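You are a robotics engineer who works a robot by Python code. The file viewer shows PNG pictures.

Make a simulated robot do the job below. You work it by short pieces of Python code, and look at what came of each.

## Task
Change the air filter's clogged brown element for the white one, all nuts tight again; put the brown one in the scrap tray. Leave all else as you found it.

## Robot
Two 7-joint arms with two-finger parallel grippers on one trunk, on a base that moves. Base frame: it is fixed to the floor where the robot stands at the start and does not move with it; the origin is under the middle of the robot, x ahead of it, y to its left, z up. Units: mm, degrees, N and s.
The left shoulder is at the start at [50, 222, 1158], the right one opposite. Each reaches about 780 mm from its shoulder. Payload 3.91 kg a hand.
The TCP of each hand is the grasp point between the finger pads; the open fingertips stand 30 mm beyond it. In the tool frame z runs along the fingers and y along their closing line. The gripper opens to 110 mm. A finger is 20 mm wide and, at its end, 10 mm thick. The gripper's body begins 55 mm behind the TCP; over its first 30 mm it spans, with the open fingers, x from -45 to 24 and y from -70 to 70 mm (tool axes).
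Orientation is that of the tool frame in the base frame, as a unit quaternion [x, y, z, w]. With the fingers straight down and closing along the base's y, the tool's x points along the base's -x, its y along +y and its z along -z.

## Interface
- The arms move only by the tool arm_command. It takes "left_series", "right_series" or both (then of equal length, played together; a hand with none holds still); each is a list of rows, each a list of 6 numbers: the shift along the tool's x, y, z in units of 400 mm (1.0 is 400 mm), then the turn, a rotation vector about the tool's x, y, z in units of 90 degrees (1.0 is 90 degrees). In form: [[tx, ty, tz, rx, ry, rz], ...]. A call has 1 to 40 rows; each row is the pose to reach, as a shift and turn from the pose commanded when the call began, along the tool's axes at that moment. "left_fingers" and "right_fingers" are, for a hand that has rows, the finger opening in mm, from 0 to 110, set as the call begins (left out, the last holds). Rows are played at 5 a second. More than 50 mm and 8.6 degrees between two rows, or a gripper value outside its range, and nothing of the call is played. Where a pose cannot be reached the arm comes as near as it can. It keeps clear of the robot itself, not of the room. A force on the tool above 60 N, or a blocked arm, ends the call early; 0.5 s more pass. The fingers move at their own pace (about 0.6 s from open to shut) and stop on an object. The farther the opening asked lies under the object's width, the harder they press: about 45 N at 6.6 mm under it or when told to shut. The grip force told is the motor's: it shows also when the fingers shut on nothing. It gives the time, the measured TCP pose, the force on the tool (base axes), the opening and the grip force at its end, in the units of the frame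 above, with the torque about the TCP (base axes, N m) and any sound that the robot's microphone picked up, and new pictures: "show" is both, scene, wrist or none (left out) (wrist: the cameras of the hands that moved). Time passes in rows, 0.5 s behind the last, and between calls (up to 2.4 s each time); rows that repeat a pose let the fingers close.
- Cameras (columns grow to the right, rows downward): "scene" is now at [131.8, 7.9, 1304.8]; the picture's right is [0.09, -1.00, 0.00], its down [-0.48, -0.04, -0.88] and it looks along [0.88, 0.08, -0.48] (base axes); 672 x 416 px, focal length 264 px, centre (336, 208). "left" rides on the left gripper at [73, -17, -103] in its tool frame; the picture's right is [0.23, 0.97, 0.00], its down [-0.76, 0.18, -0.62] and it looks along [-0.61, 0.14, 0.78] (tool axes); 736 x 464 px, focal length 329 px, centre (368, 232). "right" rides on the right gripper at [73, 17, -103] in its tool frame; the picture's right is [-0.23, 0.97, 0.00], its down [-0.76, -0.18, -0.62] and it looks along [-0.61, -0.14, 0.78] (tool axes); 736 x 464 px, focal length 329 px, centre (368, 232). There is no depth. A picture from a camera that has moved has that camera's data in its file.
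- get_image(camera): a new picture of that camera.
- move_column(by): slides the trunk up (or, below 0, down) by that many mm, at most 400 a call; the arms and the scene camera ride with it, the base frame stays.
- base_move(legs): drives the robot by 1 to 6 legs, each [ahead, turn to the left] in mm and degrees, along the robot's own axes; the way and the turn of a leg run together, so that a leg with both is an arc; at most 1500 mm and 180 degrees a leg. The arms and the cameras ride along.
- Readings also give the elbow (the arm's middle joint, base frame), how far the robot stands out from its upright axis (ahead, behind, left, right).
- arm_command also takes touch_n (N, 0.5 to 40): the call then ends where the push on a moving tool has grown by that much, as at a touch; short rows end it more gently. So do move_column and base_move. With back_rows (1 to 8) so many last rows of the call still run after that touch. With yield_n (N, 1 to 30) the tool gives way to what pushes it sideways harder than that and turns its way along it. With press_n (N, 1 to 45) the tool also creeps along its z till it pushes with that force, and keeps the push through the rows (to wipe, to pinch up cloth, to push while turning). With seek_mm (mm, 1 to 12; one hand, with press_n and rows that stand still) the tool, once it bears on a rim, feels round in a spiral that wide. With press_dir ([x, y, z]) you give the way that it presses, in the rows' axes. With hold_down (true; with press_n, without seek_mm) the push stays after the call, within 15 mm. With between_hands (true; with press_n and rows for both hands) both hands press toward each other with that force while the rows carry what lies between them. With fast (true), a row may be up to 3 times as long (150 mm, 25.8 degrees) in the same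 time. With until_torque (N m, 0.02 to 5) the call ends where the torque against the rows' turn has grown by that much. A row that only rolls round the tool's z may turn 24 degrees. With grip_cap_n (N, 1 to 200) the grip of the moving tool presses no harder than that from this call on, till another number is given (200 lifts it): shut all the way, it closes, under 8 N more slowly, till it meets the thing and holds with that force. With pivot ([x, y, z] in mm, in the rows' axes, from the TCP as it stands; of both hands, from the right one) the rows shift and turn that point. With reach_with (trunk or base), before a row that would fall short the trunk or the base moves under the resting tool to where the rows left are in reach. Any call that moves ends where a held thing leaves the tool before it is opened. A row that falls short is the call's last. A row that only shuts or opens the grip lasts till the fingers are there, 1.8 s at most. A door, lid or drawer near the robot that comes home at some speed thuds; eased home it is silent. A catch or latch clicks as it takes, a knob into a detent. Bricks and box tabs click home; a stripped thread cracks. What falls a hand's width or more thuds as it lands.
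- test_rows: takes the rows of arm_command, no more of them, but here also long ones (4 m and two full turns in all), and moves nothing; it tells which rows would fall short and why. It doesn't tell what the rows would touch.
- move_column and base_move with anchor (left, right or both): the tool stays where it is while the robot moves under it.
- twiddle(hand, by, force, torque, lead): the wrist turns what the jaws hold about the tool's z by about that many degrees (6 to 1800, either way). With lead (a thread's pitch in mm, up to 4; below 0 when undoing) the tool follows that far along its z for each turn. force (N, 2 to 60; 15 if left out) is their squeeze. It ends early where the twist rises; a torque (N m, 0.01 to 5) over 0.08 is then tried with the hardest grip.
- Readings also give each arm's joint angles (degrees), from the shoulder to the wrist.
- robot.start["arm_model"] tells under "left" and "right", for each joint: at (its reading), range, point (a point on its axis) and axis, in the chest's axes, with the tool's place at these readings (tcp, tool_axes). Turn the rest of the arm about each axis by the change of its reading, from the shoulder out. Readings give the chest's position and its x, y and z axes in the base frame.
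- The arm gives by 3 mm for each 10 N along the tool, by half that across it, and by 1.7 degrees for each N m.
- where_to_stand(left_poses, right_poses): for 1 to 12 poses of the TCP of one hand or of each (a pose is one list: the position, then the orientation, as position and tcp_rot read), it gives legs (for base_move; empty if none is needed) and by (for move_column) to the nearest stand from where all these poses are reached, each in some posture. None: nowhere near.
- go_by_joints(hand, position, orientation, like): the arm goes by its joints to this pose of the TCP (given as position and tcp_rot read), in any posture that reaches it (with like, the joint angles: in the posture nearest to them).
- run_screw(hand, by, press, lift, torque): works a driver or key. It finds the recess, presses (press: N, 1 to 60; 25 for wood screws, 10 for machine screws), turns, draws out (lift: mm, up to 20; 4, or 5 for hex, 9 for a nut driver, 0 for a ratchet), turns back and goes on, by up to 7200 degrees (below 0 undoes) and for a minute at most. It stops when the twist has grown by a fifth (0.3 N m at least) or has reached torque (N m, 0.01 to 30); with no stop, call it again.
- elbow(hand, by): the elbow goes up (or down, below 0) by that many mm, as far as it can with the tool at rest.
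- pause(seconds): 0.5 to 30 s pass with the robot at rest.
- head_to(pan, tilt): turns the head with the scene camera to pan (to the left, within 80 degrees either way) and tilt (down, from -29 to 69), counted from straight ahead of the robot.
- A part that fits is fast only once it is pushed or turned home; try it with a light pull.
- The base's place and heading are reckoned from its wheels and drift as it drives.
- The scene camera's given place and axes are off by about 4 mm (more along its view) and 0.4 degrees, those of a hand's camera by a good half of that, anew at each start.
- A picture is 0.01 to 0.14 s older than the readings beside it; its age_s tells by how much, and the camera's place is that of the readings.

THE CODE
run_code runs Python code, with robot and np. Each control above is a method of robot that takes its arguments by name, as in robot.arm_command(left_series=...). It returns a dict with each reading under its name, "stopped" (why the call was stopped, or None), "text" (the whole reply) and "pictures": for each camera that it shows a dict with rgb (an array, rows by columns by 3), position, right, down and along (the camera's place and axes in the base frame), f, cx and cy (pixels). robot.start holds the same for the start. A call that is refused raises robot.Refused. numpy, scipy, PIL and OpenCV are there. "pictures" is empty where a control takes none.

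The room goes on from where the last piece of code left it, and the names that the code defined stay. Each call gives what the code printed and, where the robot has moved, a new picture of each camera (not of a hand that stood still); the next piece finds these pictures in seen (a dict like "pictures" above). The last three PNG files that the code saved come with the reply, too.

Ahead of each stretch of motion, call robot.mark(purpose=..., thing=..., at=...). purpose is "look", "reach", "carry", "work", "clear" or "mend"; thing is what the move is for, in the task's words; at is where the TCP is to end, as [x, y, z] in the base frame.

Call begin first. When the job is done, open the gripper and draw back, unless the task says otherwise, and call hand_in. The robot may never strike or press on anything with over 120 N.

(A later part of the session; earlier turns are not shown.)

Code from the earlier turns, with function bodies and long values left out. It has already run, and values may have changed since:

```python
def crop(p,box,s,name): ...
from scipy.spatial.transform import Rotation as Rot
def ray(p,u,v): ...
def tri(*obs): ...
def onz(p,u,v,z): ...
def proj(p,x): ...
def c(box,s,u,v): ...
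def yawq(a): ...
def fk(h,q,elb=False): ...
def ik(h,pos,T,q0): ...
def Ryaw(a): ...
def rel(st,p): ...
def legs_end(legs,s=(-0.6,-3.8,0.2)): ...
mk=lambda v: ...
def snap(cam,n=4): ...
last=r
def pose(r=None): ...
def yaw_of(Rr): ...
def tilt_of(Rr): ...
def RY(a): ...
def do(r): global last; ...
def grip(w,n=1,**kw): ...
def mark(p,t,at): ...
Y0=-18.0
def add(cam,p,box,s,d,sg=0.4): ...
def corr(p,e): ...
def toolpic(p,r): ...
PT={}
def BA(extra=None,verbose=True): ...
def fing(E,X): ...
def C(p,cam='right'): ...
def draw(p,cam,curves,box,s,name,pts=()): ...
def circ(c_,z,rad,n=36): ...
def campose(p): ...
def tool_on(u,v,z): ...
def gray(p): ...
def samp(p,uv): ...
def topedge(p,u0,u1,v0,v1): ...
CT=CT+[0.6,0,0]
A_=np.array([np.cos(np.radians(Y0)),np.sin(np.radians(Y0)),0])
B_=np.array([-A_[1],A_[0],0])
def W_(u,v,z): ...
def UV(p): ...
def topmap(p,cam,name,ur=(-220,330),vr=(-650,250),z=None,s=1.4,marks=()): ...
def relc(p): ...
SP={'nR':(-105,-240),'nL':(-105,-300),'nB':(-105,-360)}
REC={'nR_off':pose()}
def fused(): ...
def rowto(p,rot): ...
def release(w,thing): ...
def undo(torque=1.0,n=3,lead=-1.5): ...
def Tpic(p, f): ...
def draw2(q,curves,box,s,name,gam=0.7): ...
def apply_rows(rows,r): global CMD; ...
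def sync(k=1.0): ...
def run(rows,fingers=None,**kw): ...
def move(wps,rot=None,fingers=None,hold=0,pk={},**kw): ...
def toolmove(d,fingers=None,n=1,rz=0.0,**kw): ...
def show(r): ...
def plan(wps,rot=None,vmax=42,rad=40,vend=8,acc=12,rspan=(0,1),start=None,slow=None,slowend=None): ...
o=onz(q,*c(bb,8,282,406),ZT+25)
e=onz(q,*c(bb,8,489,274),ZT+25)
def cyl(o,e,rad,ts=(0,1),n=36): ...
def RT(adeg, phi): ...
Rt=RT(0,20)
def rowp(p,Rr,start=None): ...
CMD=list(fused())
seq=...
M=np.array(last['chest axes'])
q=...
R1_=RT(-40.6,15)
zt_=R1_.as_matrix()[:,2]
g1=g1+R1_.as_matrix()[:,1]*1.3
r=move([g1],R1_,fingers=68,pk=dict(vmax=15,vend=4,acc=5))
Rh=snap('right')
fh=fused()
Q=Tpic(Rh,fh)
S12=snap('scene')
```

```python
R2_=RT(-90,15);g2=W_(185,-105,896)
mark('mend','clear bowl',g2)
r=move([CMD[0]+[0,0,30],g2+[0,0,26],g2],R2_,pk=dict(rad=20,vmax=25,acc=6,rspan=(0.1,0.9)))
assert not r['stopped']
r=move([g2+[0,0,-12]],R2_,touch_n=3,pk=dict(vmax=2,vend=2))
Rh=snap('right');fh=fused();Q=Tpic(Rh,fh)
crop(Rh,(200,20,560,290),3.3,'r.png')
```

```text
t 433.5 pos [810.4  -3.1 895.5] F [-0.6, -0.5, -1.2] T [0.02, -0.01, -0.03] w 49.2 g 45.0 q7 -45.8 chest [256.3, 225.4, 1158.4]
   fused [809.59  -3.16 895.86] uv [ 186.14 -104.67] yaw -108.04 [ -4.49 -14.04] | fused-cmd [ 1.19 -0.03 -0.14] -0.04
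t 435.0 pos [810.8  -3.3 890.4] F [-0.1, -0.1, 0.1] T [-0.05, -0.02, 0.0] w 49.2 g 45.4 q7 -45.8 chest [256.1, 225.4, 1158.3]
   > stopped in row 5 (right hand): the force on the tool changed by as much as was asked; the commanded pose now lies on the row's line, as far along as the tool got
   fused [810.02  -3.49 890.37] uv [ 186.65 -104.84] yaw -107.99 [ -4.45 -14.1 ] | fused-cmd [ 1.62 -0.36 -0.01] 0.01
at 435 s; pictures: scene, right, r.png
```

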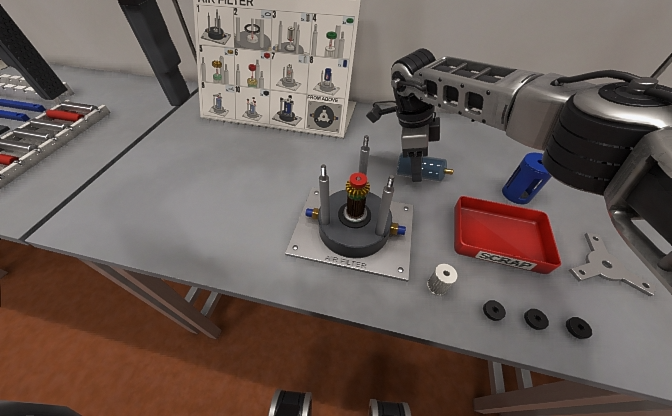

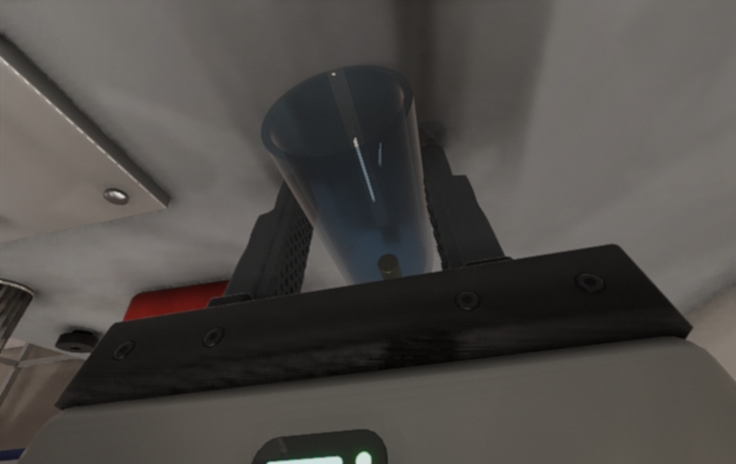

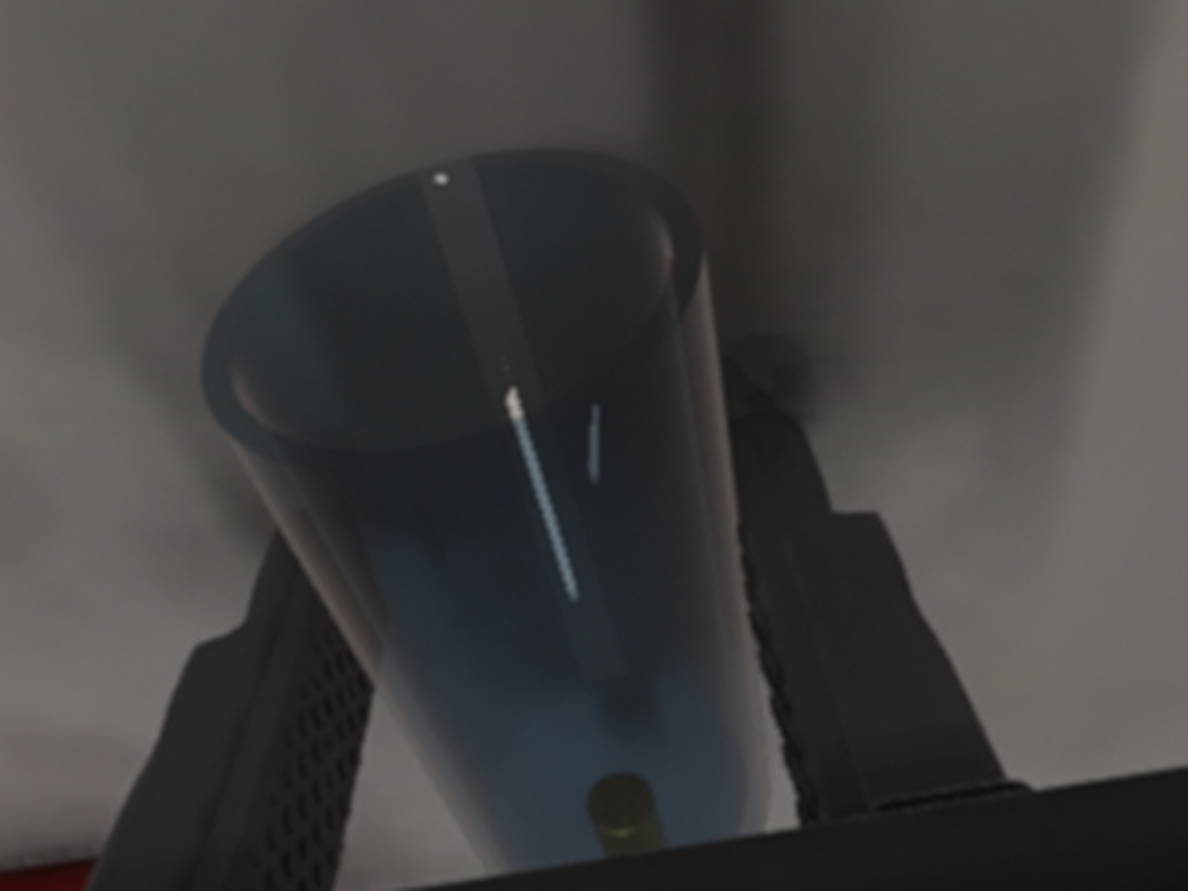

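```python
grip(64)
R3_=RT(-90,-40);g3=W_(185.5,-141,885.5)
mark('mend','clear bowl',g3)
r=move([(CMD[0]+g3)/2+[0,0,5],g3],R3_,pk=dict(rad=20,vmax=6,vend=6))
assert not r['stopped']
Rh=snap('right');fh=fused();Q=Tpic(Rh,fh)
o2,e2=W_(186.6,-65.3,875.7),W_(186.6,-164.3,875.7)
draw2(Q,cyl(o2,e2,25),(200,0,560,290),3.3,'r.png')
S12=snap('scene');crop(S12,(380,90,580,240),6,'s.png')
```

```text
t 435.6 pos [810.6  -2.1 890.2] F [-0.2, -0.6, 0.1] T [0.0, 0.01, 0.0] w 64.4 g 0.2 q7 -45.8 chest [256.2, 225.4, 1158.3]
   > right_mean force: [0.1, -0.02, 0.24]
t 437.8 pos [798.4 -36.7 885.5] F [0.6, 0.2, -1.0] T [0.0, 0.02, -0.03] w 64.4 g 0.2 q7 -70.2 chest [256.2, 225.5, 1158.4]
   fused [797.06 -36.83 885.26] uv [ 184.63 -140.56] yaw -107.55 [11.52 35.17] | fused-cmd [-0.69  0.69 -0.24] 0.45
at 438 s; pictures: scene, right, r.png, s.png
```

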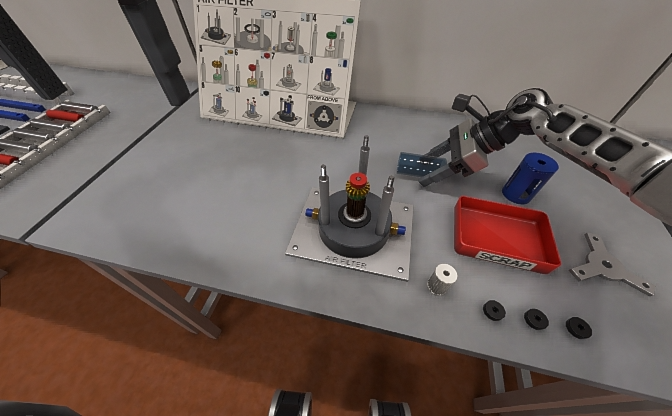

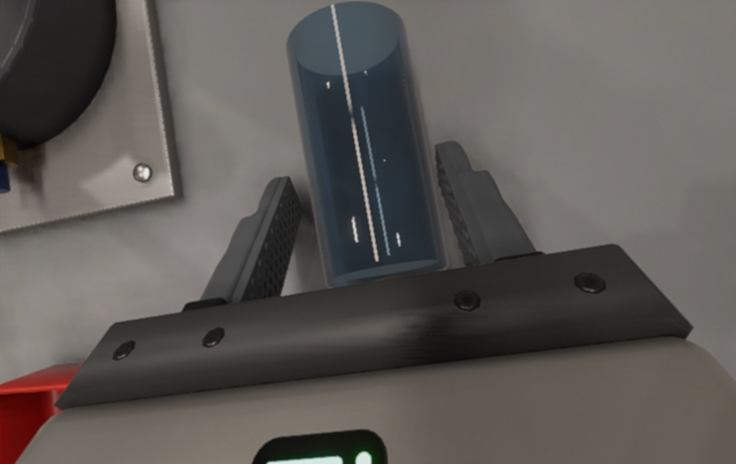

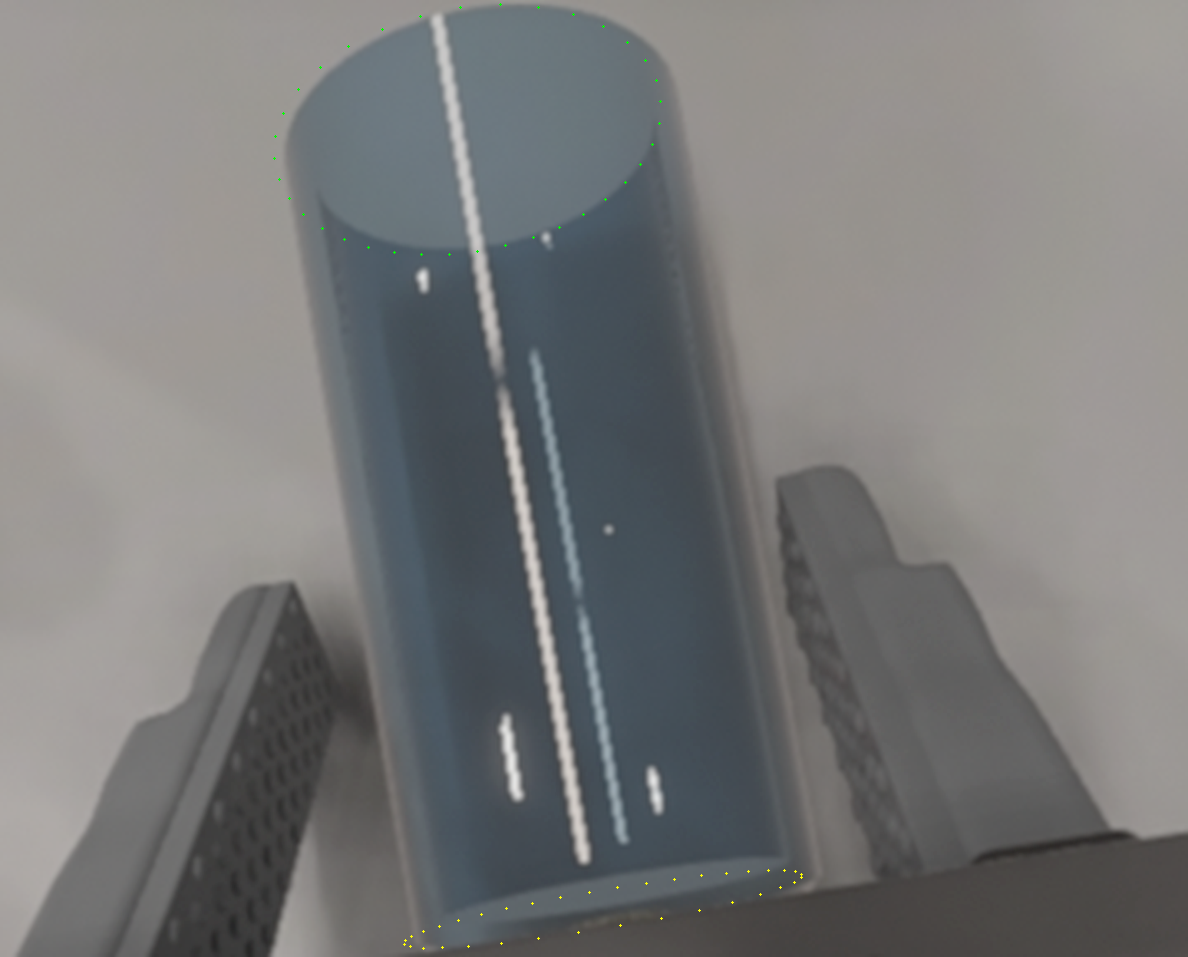

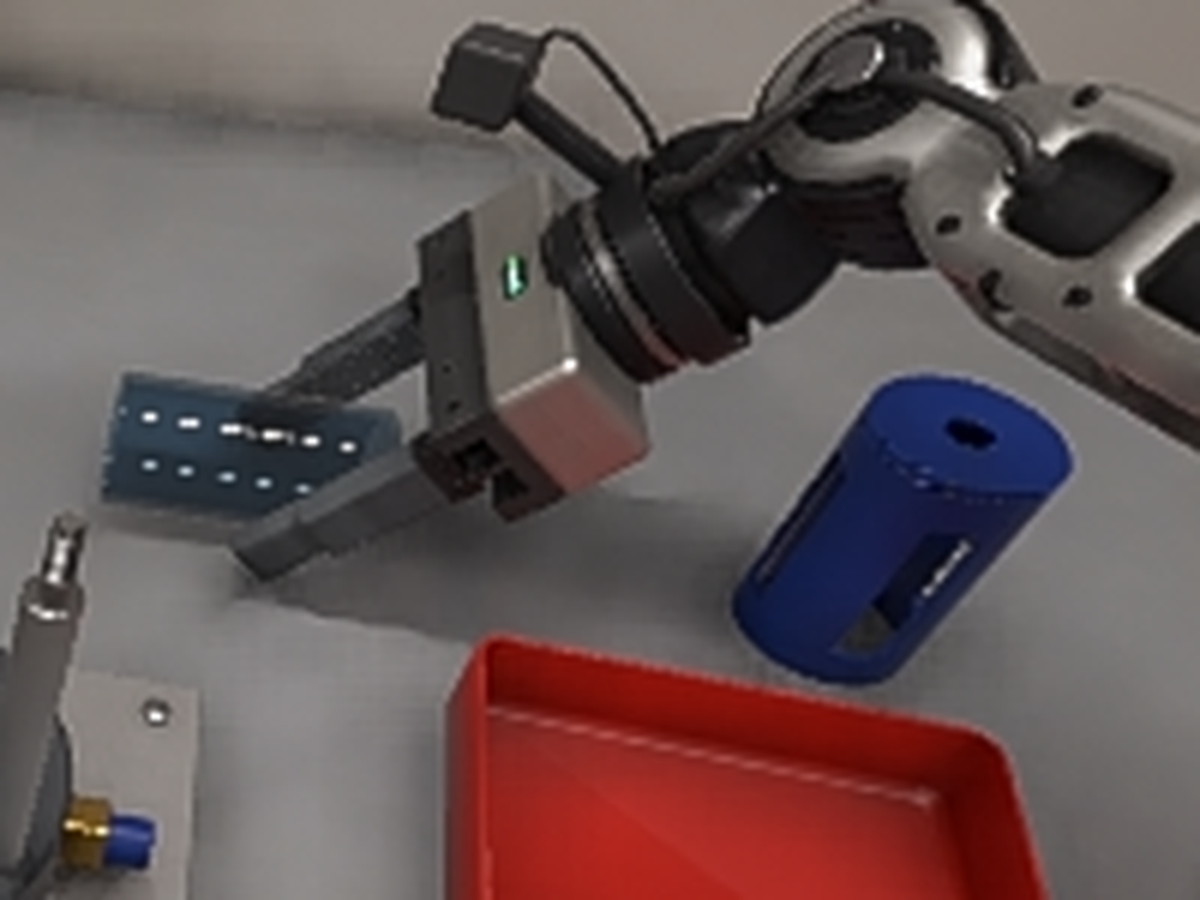

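```python
toolmove([0,3.3,0],fingers=56)
grip(30)
R4_=RT(-90,50);g4=W_(180,-197,935)
mark('mend','clear bowl',g4)
p0=CMD[0].copy()
wps=[p0+[0,0,85],g4+[0,0,35],g4];pk=dict(rad=[45,20],vmax=20,acc=6,rspan=(0.12,0.88))
rows=plan(wps,R4_,start=tuple(CMD),**pk)
# lowest point of the bowl's rim along the path
f=fused();ob=f[1].inv().apply(W_(188.4,-65.3,875.7)-f[0]);ax=f[1].inv().apply(B_)
lo=[]
for w in np.array(rows):
    p=CMD[0]+CMD[1].apply(w[:3]*400);Rr=CMD[1]*Rot.from_rotvec(np.radians(w[3:]*90));az=Rr.apply(ax)[2]
    lo.append((p+Rr.apply(ob))[2]-25*np.sqrt(max(0,1-az*az)))
print(np.round(lo),robot.test_rows(right_series=rows)['text'])
assert min(lo)>=850
r=run(rows)
Rh=snap('right');fh=fused();crop(Rh,(200,0,560,290),3.3,'r.png')
S12=snap('scene');crop(S12,(380,70,580,240),6,'s.png')
```

```text
t 438.5 pos [801.1 -38.6 884.5] F [-0.3, 0.2, -0.5] T [0.02, 0.03, -0.01] w 56.1 g 0.1 q7 -71.0 chest [256.1, 225.4, 1158.4]
   fused [800.78 -38.59 885.15] uv [ 188.72 -141.08] yaw -107.88 [11.37 35.09] | fused-cmd [-0.11 -0.05 -0.35] 0.12
t 439.1 pos [801.1 -38.7 884.5] F [-0.5, -0.1, -0.9] T [-0.01, -0.01, -0.01] w 49.7 g 45.5 q7 -71.0 chest [256.2, 225.4, 1158.4]
   > right_mean force: [-0.3, 0.22, -0.04]
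[859. 868. 870. 871. 872. 875. 879. 883. 886. 887. 887. 887. 885. 880.
 872. 863. 859.] every row is in reach
t 442.8 pos [776.4 -89.5 933.5] F [-0.4, 0.4, -1.6] T [0.01, 0.0, 0.0] w 49.7 g 45.7 q7 -47.4 chest [256.3, 225.4, 1158.4]
   fused [775.45 -89.83 934.  ] uv [ 180.45 -197.64] yaw -108.27 [-13.64 -41.75] | fused-cmd [ 0.23 -0.75 -1.  ] -0.27
at 443 s; pictures: scene, right, r.png, s.png
```

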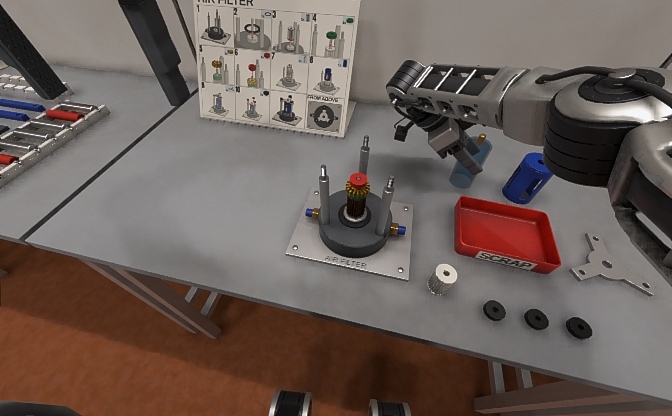

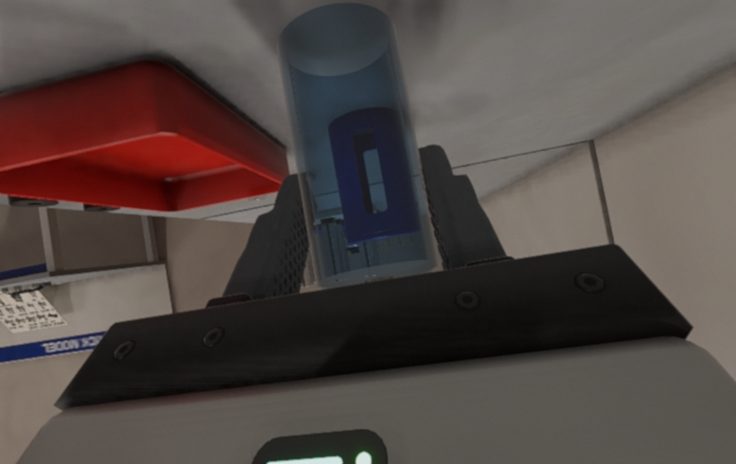

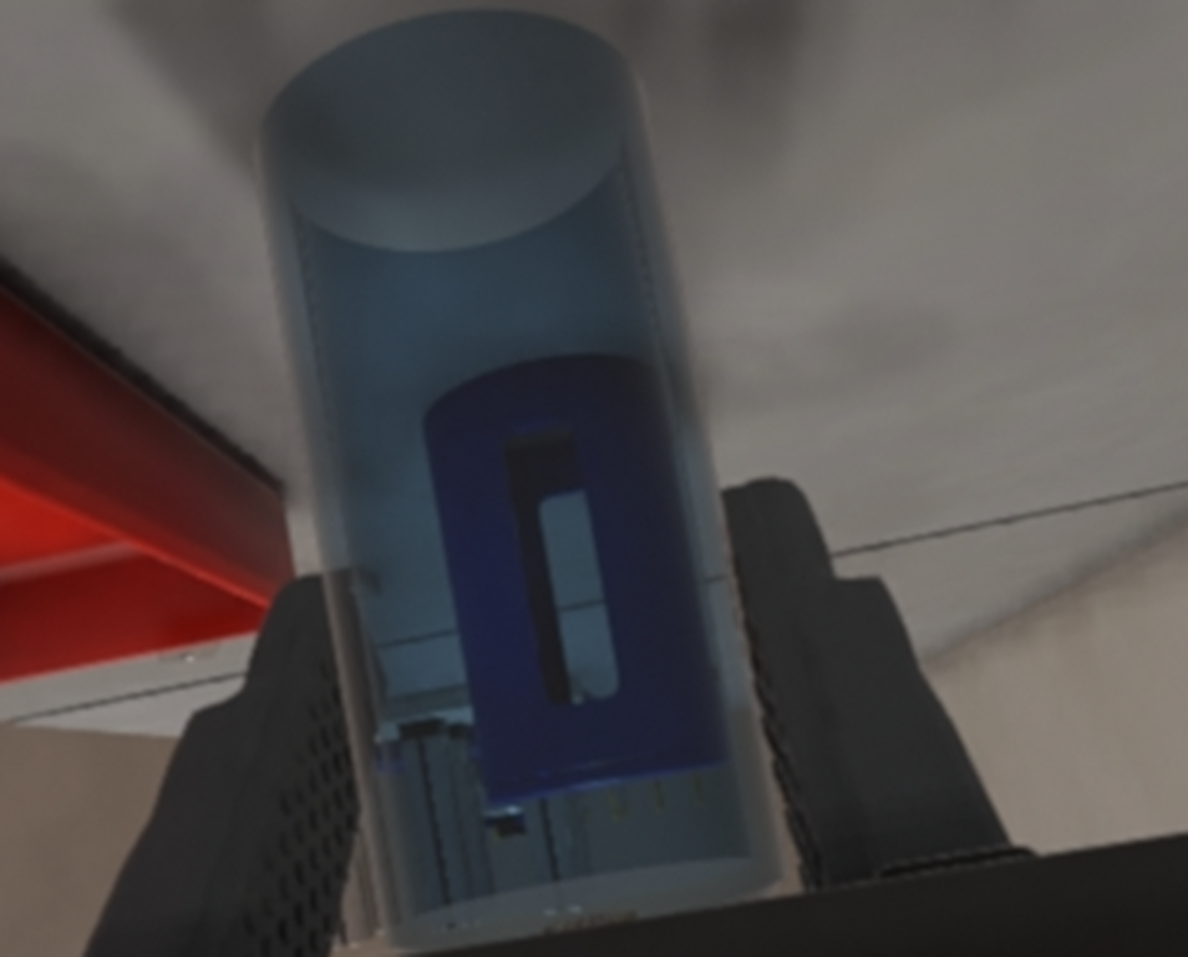

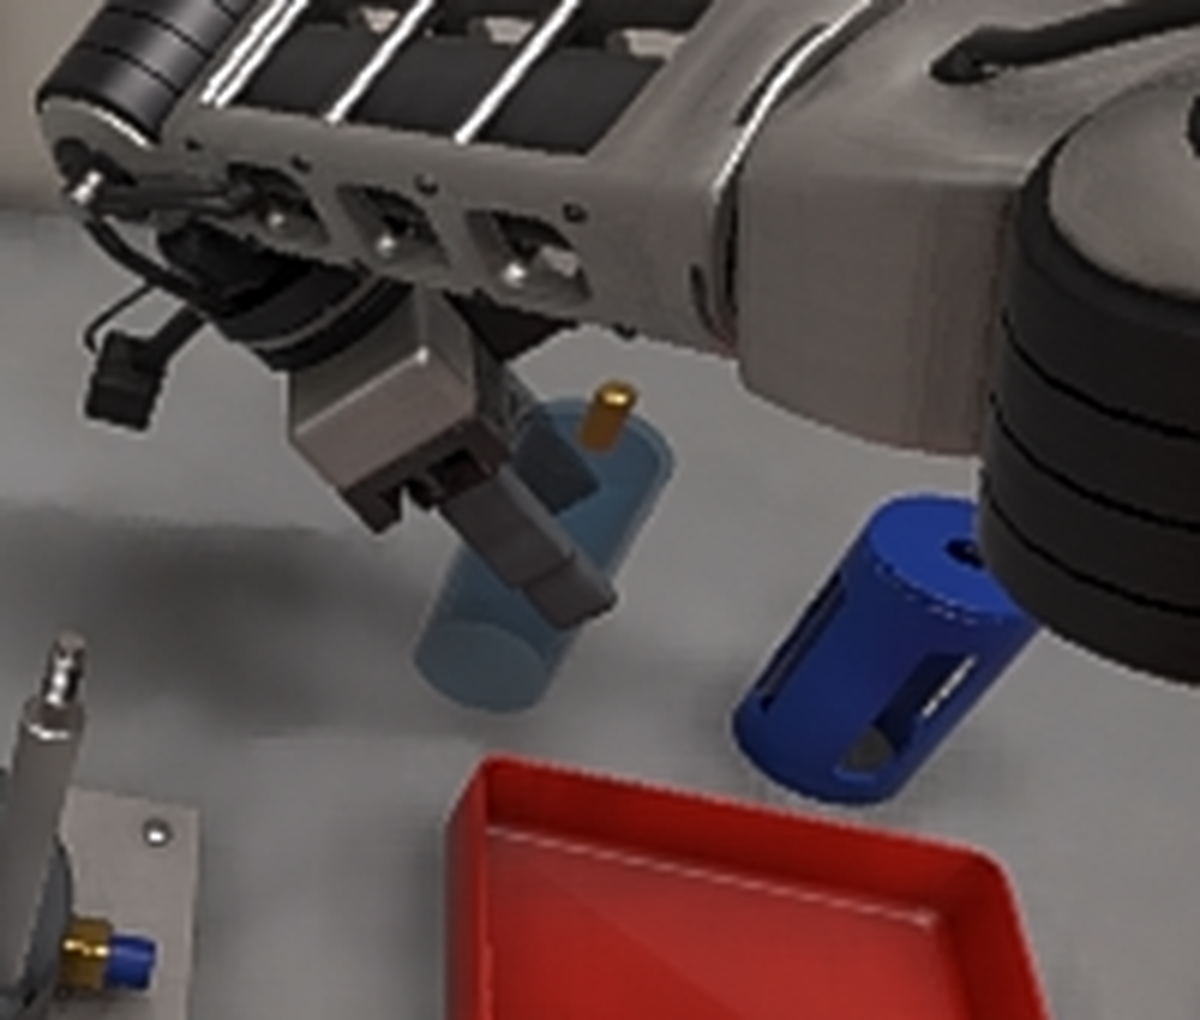

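```python
r=move([g4+[0,0,-16]],R4_,touch_n=3,pk=dict(vmax=2,vend=2))
assert r['stopped']
release(72,'clear bowl')
p0=CMD[0].copy()
mark('reach','red nut',W_(0,0,1000))
wps=[[p0[0],p0[1],1100],W_(0,0,1100),W_(0,0,1045)];pk=dict(rad=[70,25],rspan=(0.15,0.85))
rows=plan(wps,Y0,start=tuple(CMD),**pk);print(len(rows))
assert 'every row' in robot.test_rows(right_series=rows)['text']
run(rows)
R17=snap('right');f17=fused();Q=Tpic(R17,f17)
draw2(Q,[circ(CT,985,14.3,60),circ(CT,987,3.3,20),circ(CT,965,19,60)],(280,40,460,220),6,'r.png')
S12=snap('scene',8);draw(S12,'scene',[circ(CT,985,14.3,30),circ(CT,987,3.3,12),circ(CT,965,19,30)],(320,160,395,235),12,'s.png')
```

```text
t 444.9 pos [776.2 -89.3 924.5] F [-0.3, 0.2, 0.8] T [0.05, 0.03, 0.02] w 49.7 g 45.3 q7 -47.3 chest [256.1, 225.4, 1158.3]
   > stopped in row 8 (right hand): the force on the tool changed by as much as was asked; the commanded pose now lies on the row's line, as far along as the tool got
   fused [775.45 -89.48 924.85] uv [ 180.35 -197.3 ] yaw -108.29 [-13.62 -41.75] | fused-cmd [ 0.24 -0.4  -0.  ] -0.29
t 445.4 pos [776.2 -89.3 924.5] F [0.6, -0.5, -0.3] T [-0.02, 0.01, -0.01] w 71.8 g 0.0 q7 -47.3 chest [256.2, 225.4, 1158.4]
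   > right_mean force: [0.24, 0.26, -0.23]
21
t 450.0 pos [ 663.7  155.  1043.7] F [0.0, 0.0, -0.2] T [0.02, -0.02, -0.01] w 71.8 g 0.0 q7 -94.0 chest [256.2, 225.5, 1158.1]
   fused [ 663.67  154.4  1043.62] uv [-1.32  0.1 ] yaw -18.21 [-0.02 -0.06] | fused-cmd [-1.23  0.5  -1.38] -0.21
at 450 s; pictures: scene, right, r.png, s.png
```

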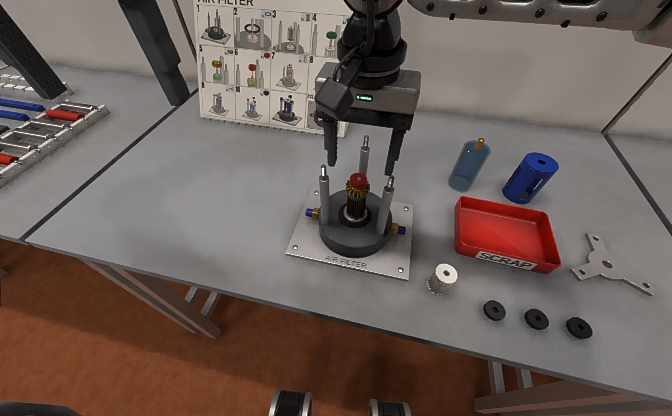

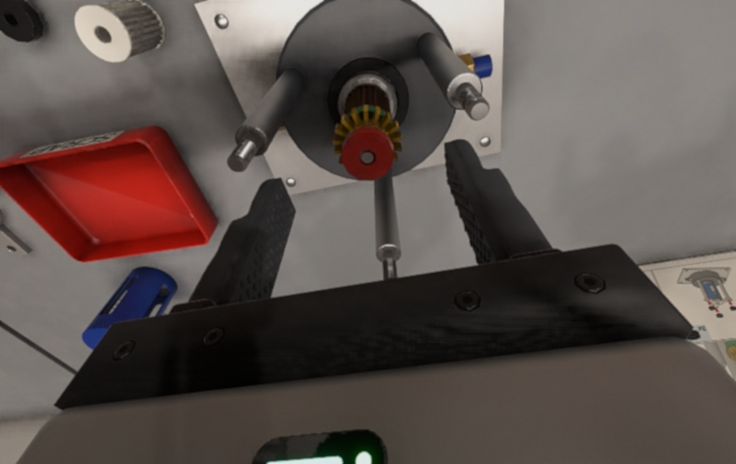

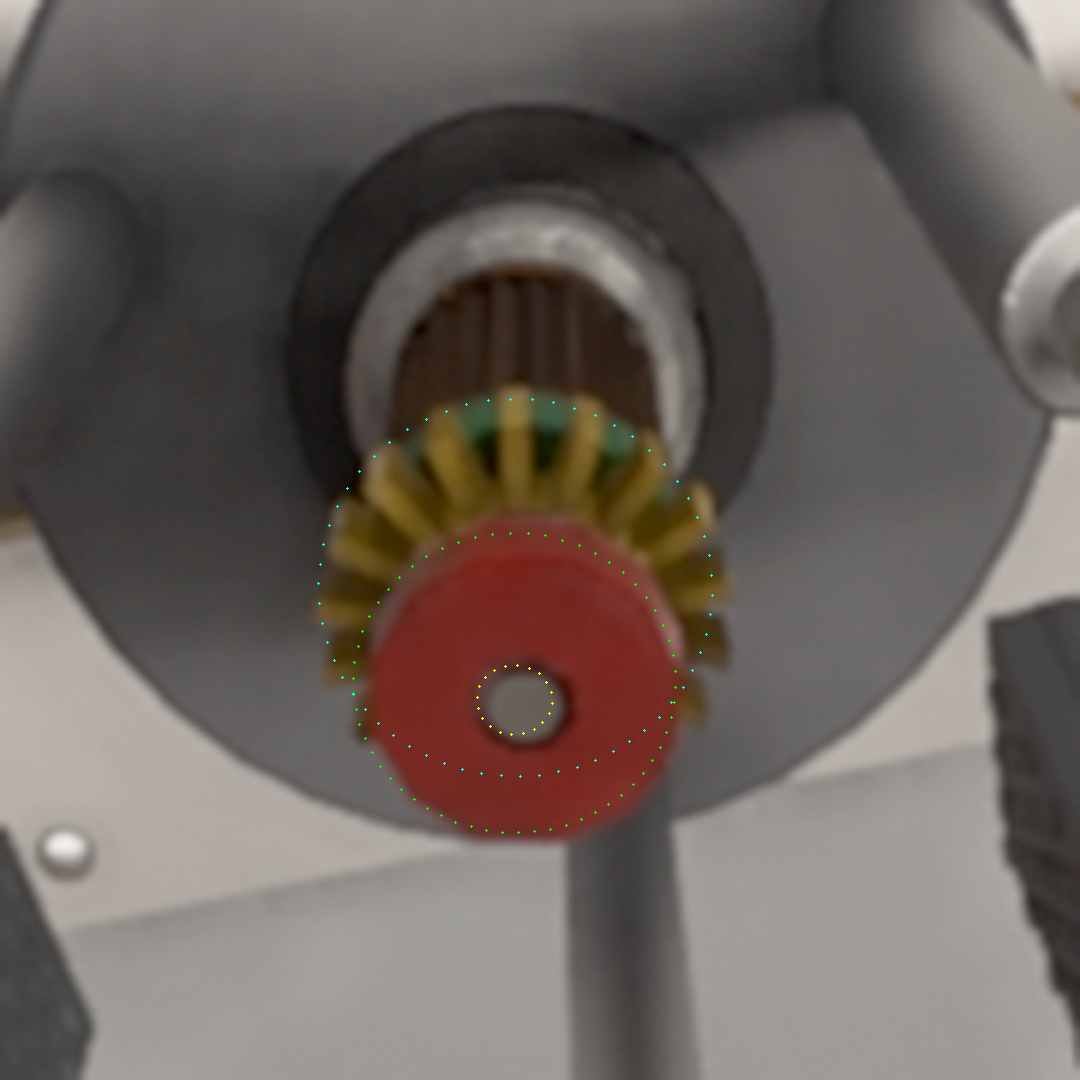

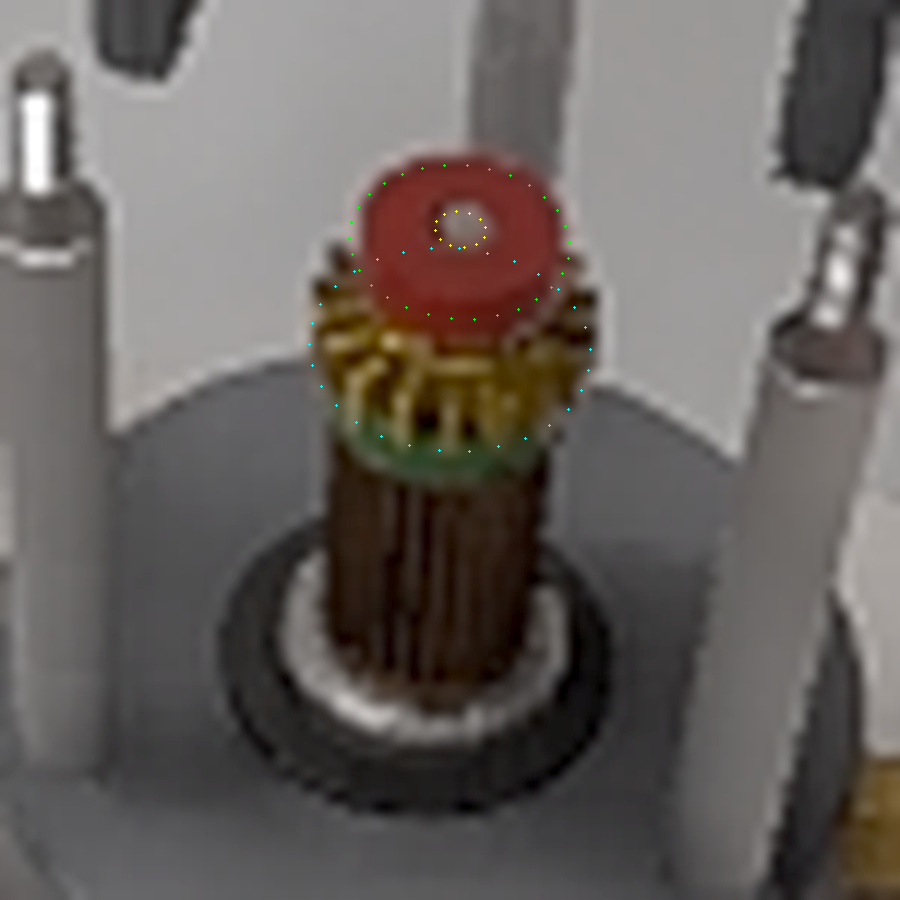

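```python
SP['bowl']=(180.4,-206.8)
qs=C(S12,'scene')
for n,uv,z in [('sR',(868,198),0),('sL',(40,68),0)]:
    print(n,c((320,160),12,*uv),proj(qs,PT[n]+[0.6,0,0]))
x,res=tri((Q,280+522/6,40+704/6),(qs,320+464/12,160+224/12));print(x,UV(x),res)
cc=W_(0,0.6,0)
cs=[circ(cc,987,13.6,40),circ(cc,979,13.6,40),circ(cc,973,19.6,40),circ(cc,965,19.6,40),circ(cc,957,17,40),circ(cc,907,16,40)]
draw2(Q,cs,(310,60,430,190),8,'r.png')
draw(S12,'scene',cs,(335,165,380,225),18,'s.png')
Lq=snap('left');print(proj(C(Lq,'left'),W_(0,0,970)))
draw(Lq,'left',cs,(40,30,200,160),7,'l.png')
```

```text
sR (392.3333333333333, 176.5) [391.53 176.5 ]
sL (323.3333333333333, 165.66666666666666) [323.3  165.39]
[665.53 153.83 987.19] [0.62 0.13] [0.5, 0.5]
[113.01 112.53]
at 450 s; pictures: r.png, s.png, l.png
```

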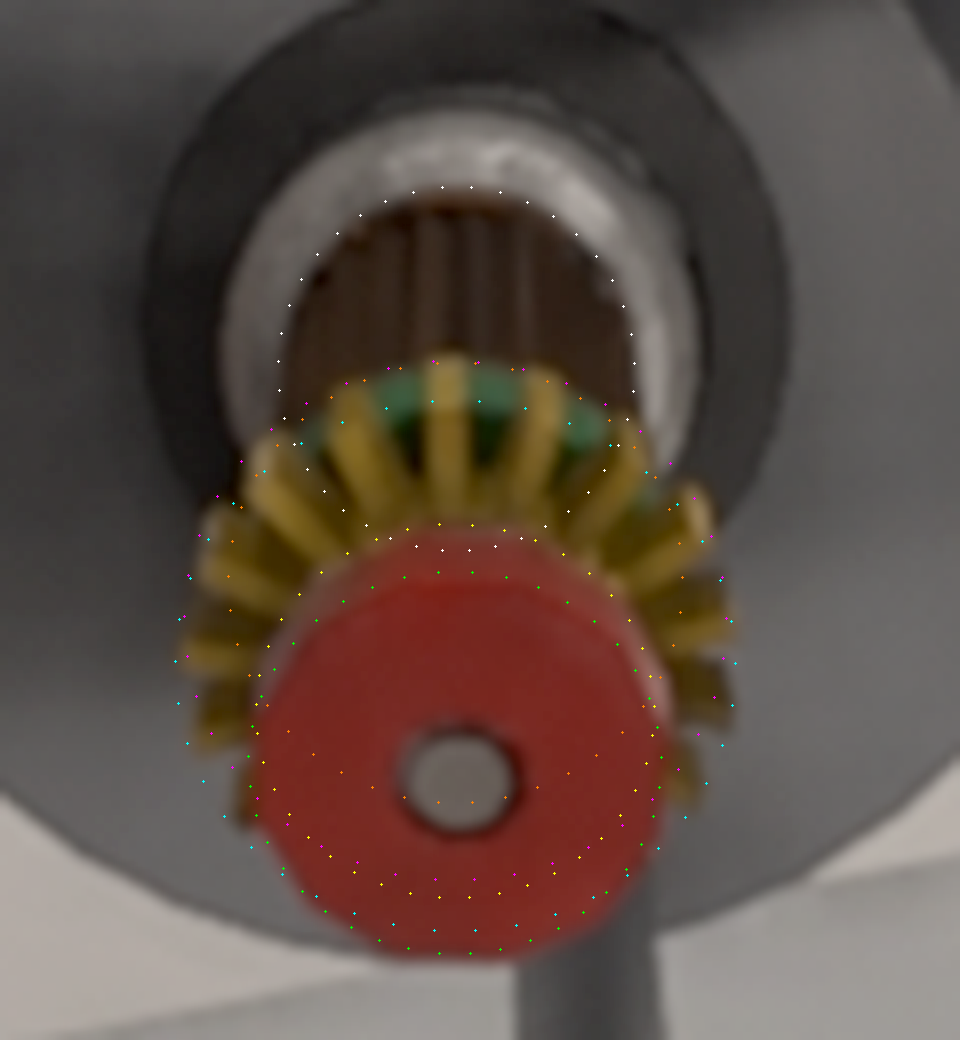

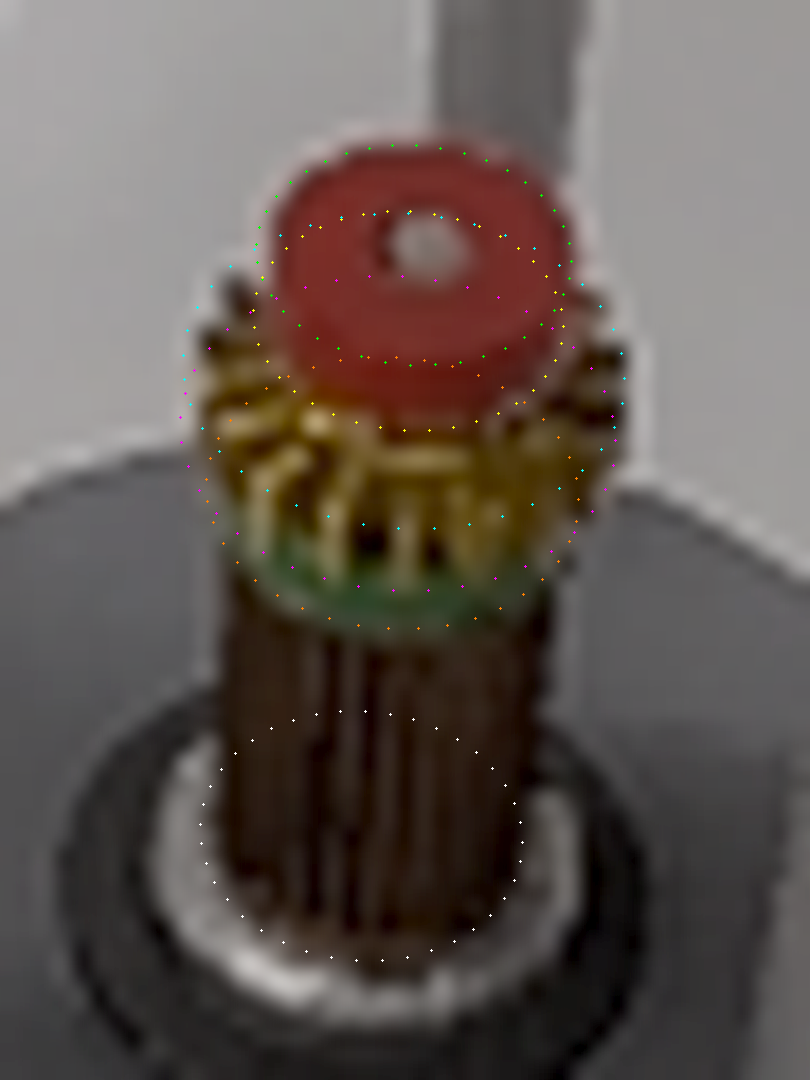

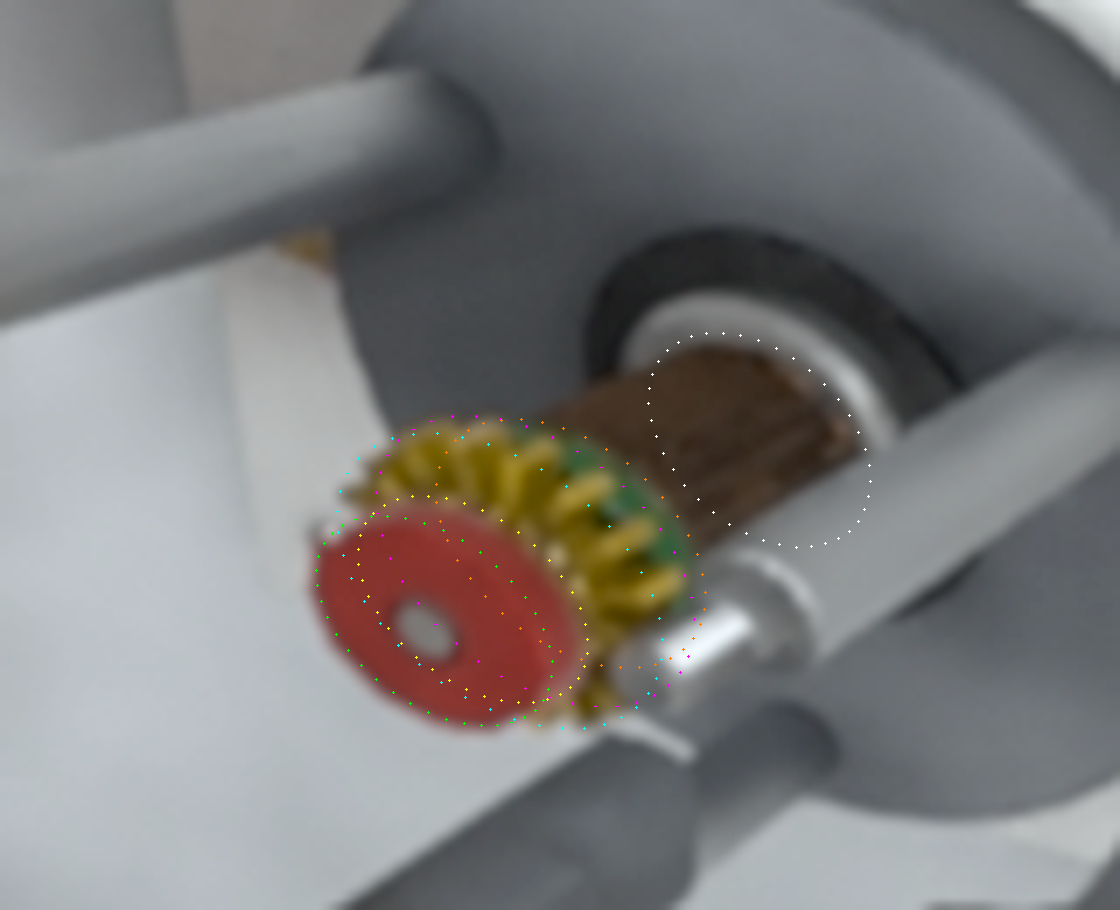

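```python
CC=W_(0.4,0.6,0)
def at(z,du=0,dv=0): return CC+A_*du+B_*dv+[0,0,z]
r=move([at(1008.7)],Y0,fingers=37,pk=dict(vmax=8,vend=2,acc=2))
R18=snap('right');f18=fused();Q=Tpic(R18,f18)
draw2(Q,[circ(CC,987.2,3.3,20),circ(CC,987.2,13.4,40)],(290,110,450,260),6,'r.png')
```

```text
t 452.1 pos [ 666.7  153.  1006.5] F [-0.1, 0.9, 0.1] T [-0.01, -0.01, 0.02] w 37.2 g 0.0 q7 -93.6 chest [256.2, 225.4, 1158.1]
   fused [ 666.67  152.85 1006.47] uv [ 2.01 -0.46] yaw -18.18 [ 0.03 -0.06] | fused-cmd [ 1.2  -1.5  -2.23] -0.18
at 452 s; pictures: scene, right, r.png
```

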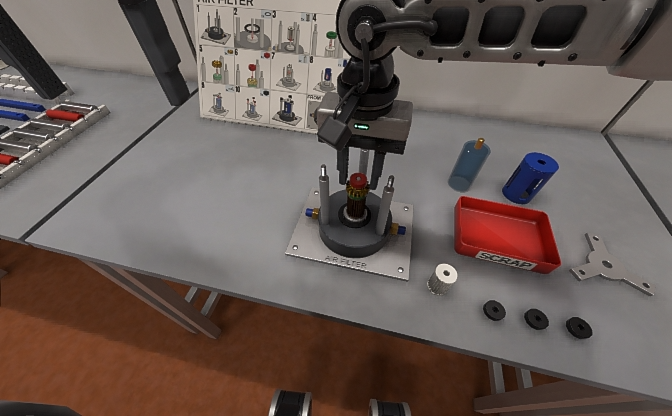

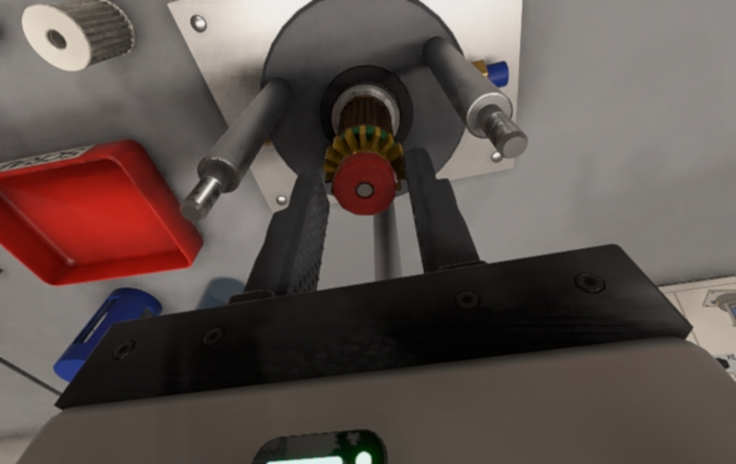

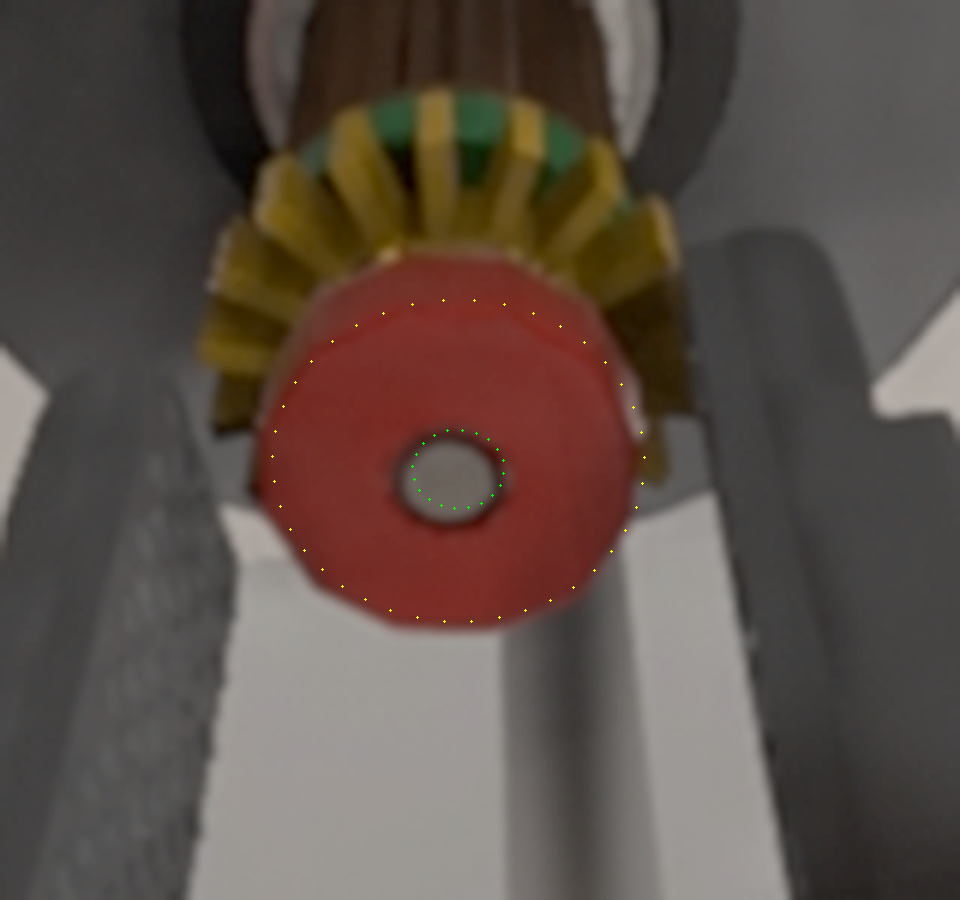

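```python
print(tool_on(290+448/6,110+478/6,19.0))
REC['red_on']=f18;R_red_on=R18
mark('work','red nut',at(1016))
undo(n=1)
R5=snap('right');crop(R5,(290,110,450,260),6,'r.png');print(fused()[0])
```

```text
[ 1.3   0.21 19.  ]
t 520.3 pos [ 667.3  154.6 1010. ] F [0.2, -0.3, -0.3] T [-0.03, 0.01, 0.0] w 41.9 g 0.1 q7 -153.5 chest [256.2, 225.4, 1158.1]
   > right_mean force: [0.22, -0.2, -0.1]
   > fingers rolled: -960.0
   > strokes: 6
[ 666.14  154.54 1009.29]
at 520 s; pictures: scene, right, r.png
```

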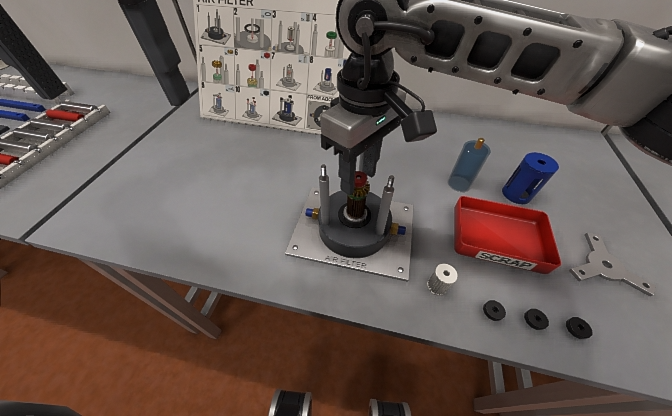

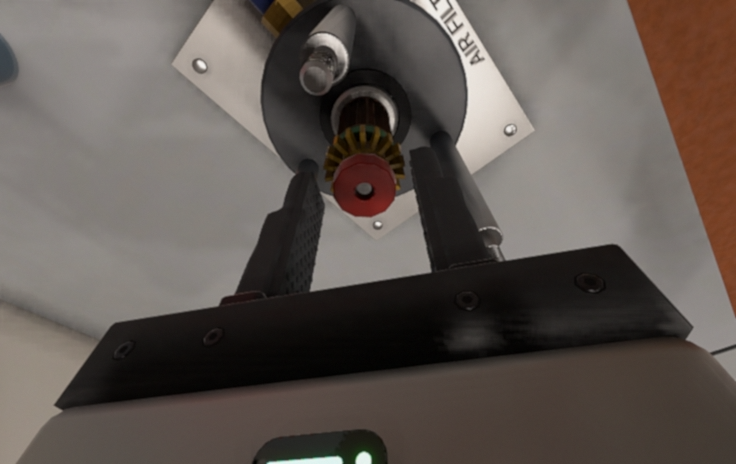

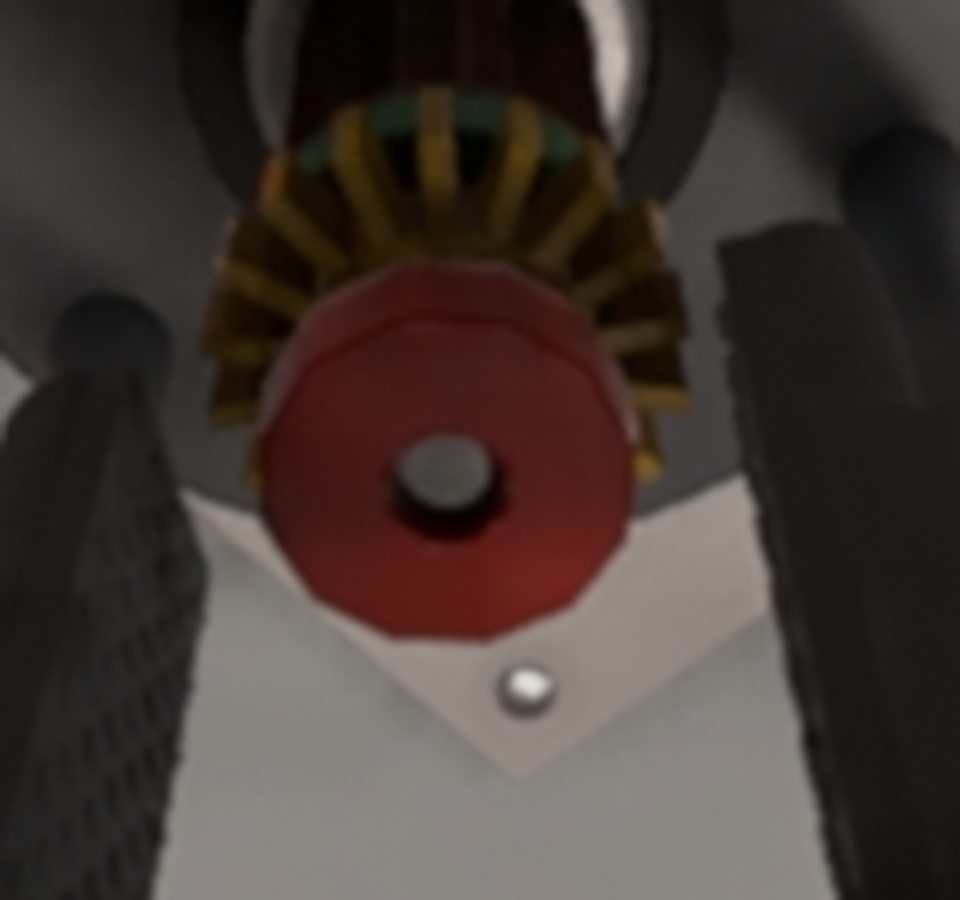

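```python
undo(n=1)
R5=snap('right');crop(R5,(290,110,450,260),6,'r.png');print(fused()[0],yaw_of(fused()[1]),tilt_of(fused()[1]))
```

```text
t 562.1 pos [ 665.7  153.8 1015.6] F [-1.0, 0.4, -0.5] T [-0.03, 0.02, 0.01] w 27.1 g 17.7 q7 -143.3 chest [256.2, 225.4, 1158.1]
   > fingers rolled: -530.0
   > strokes: 4
   > stopped: it has come off its thread and is still held
[ 665.29  154.66 1015.7 ] 32.54124875717228 [-0.61 -0.23]
at 562 s; pictures: scene, right, r.png
```

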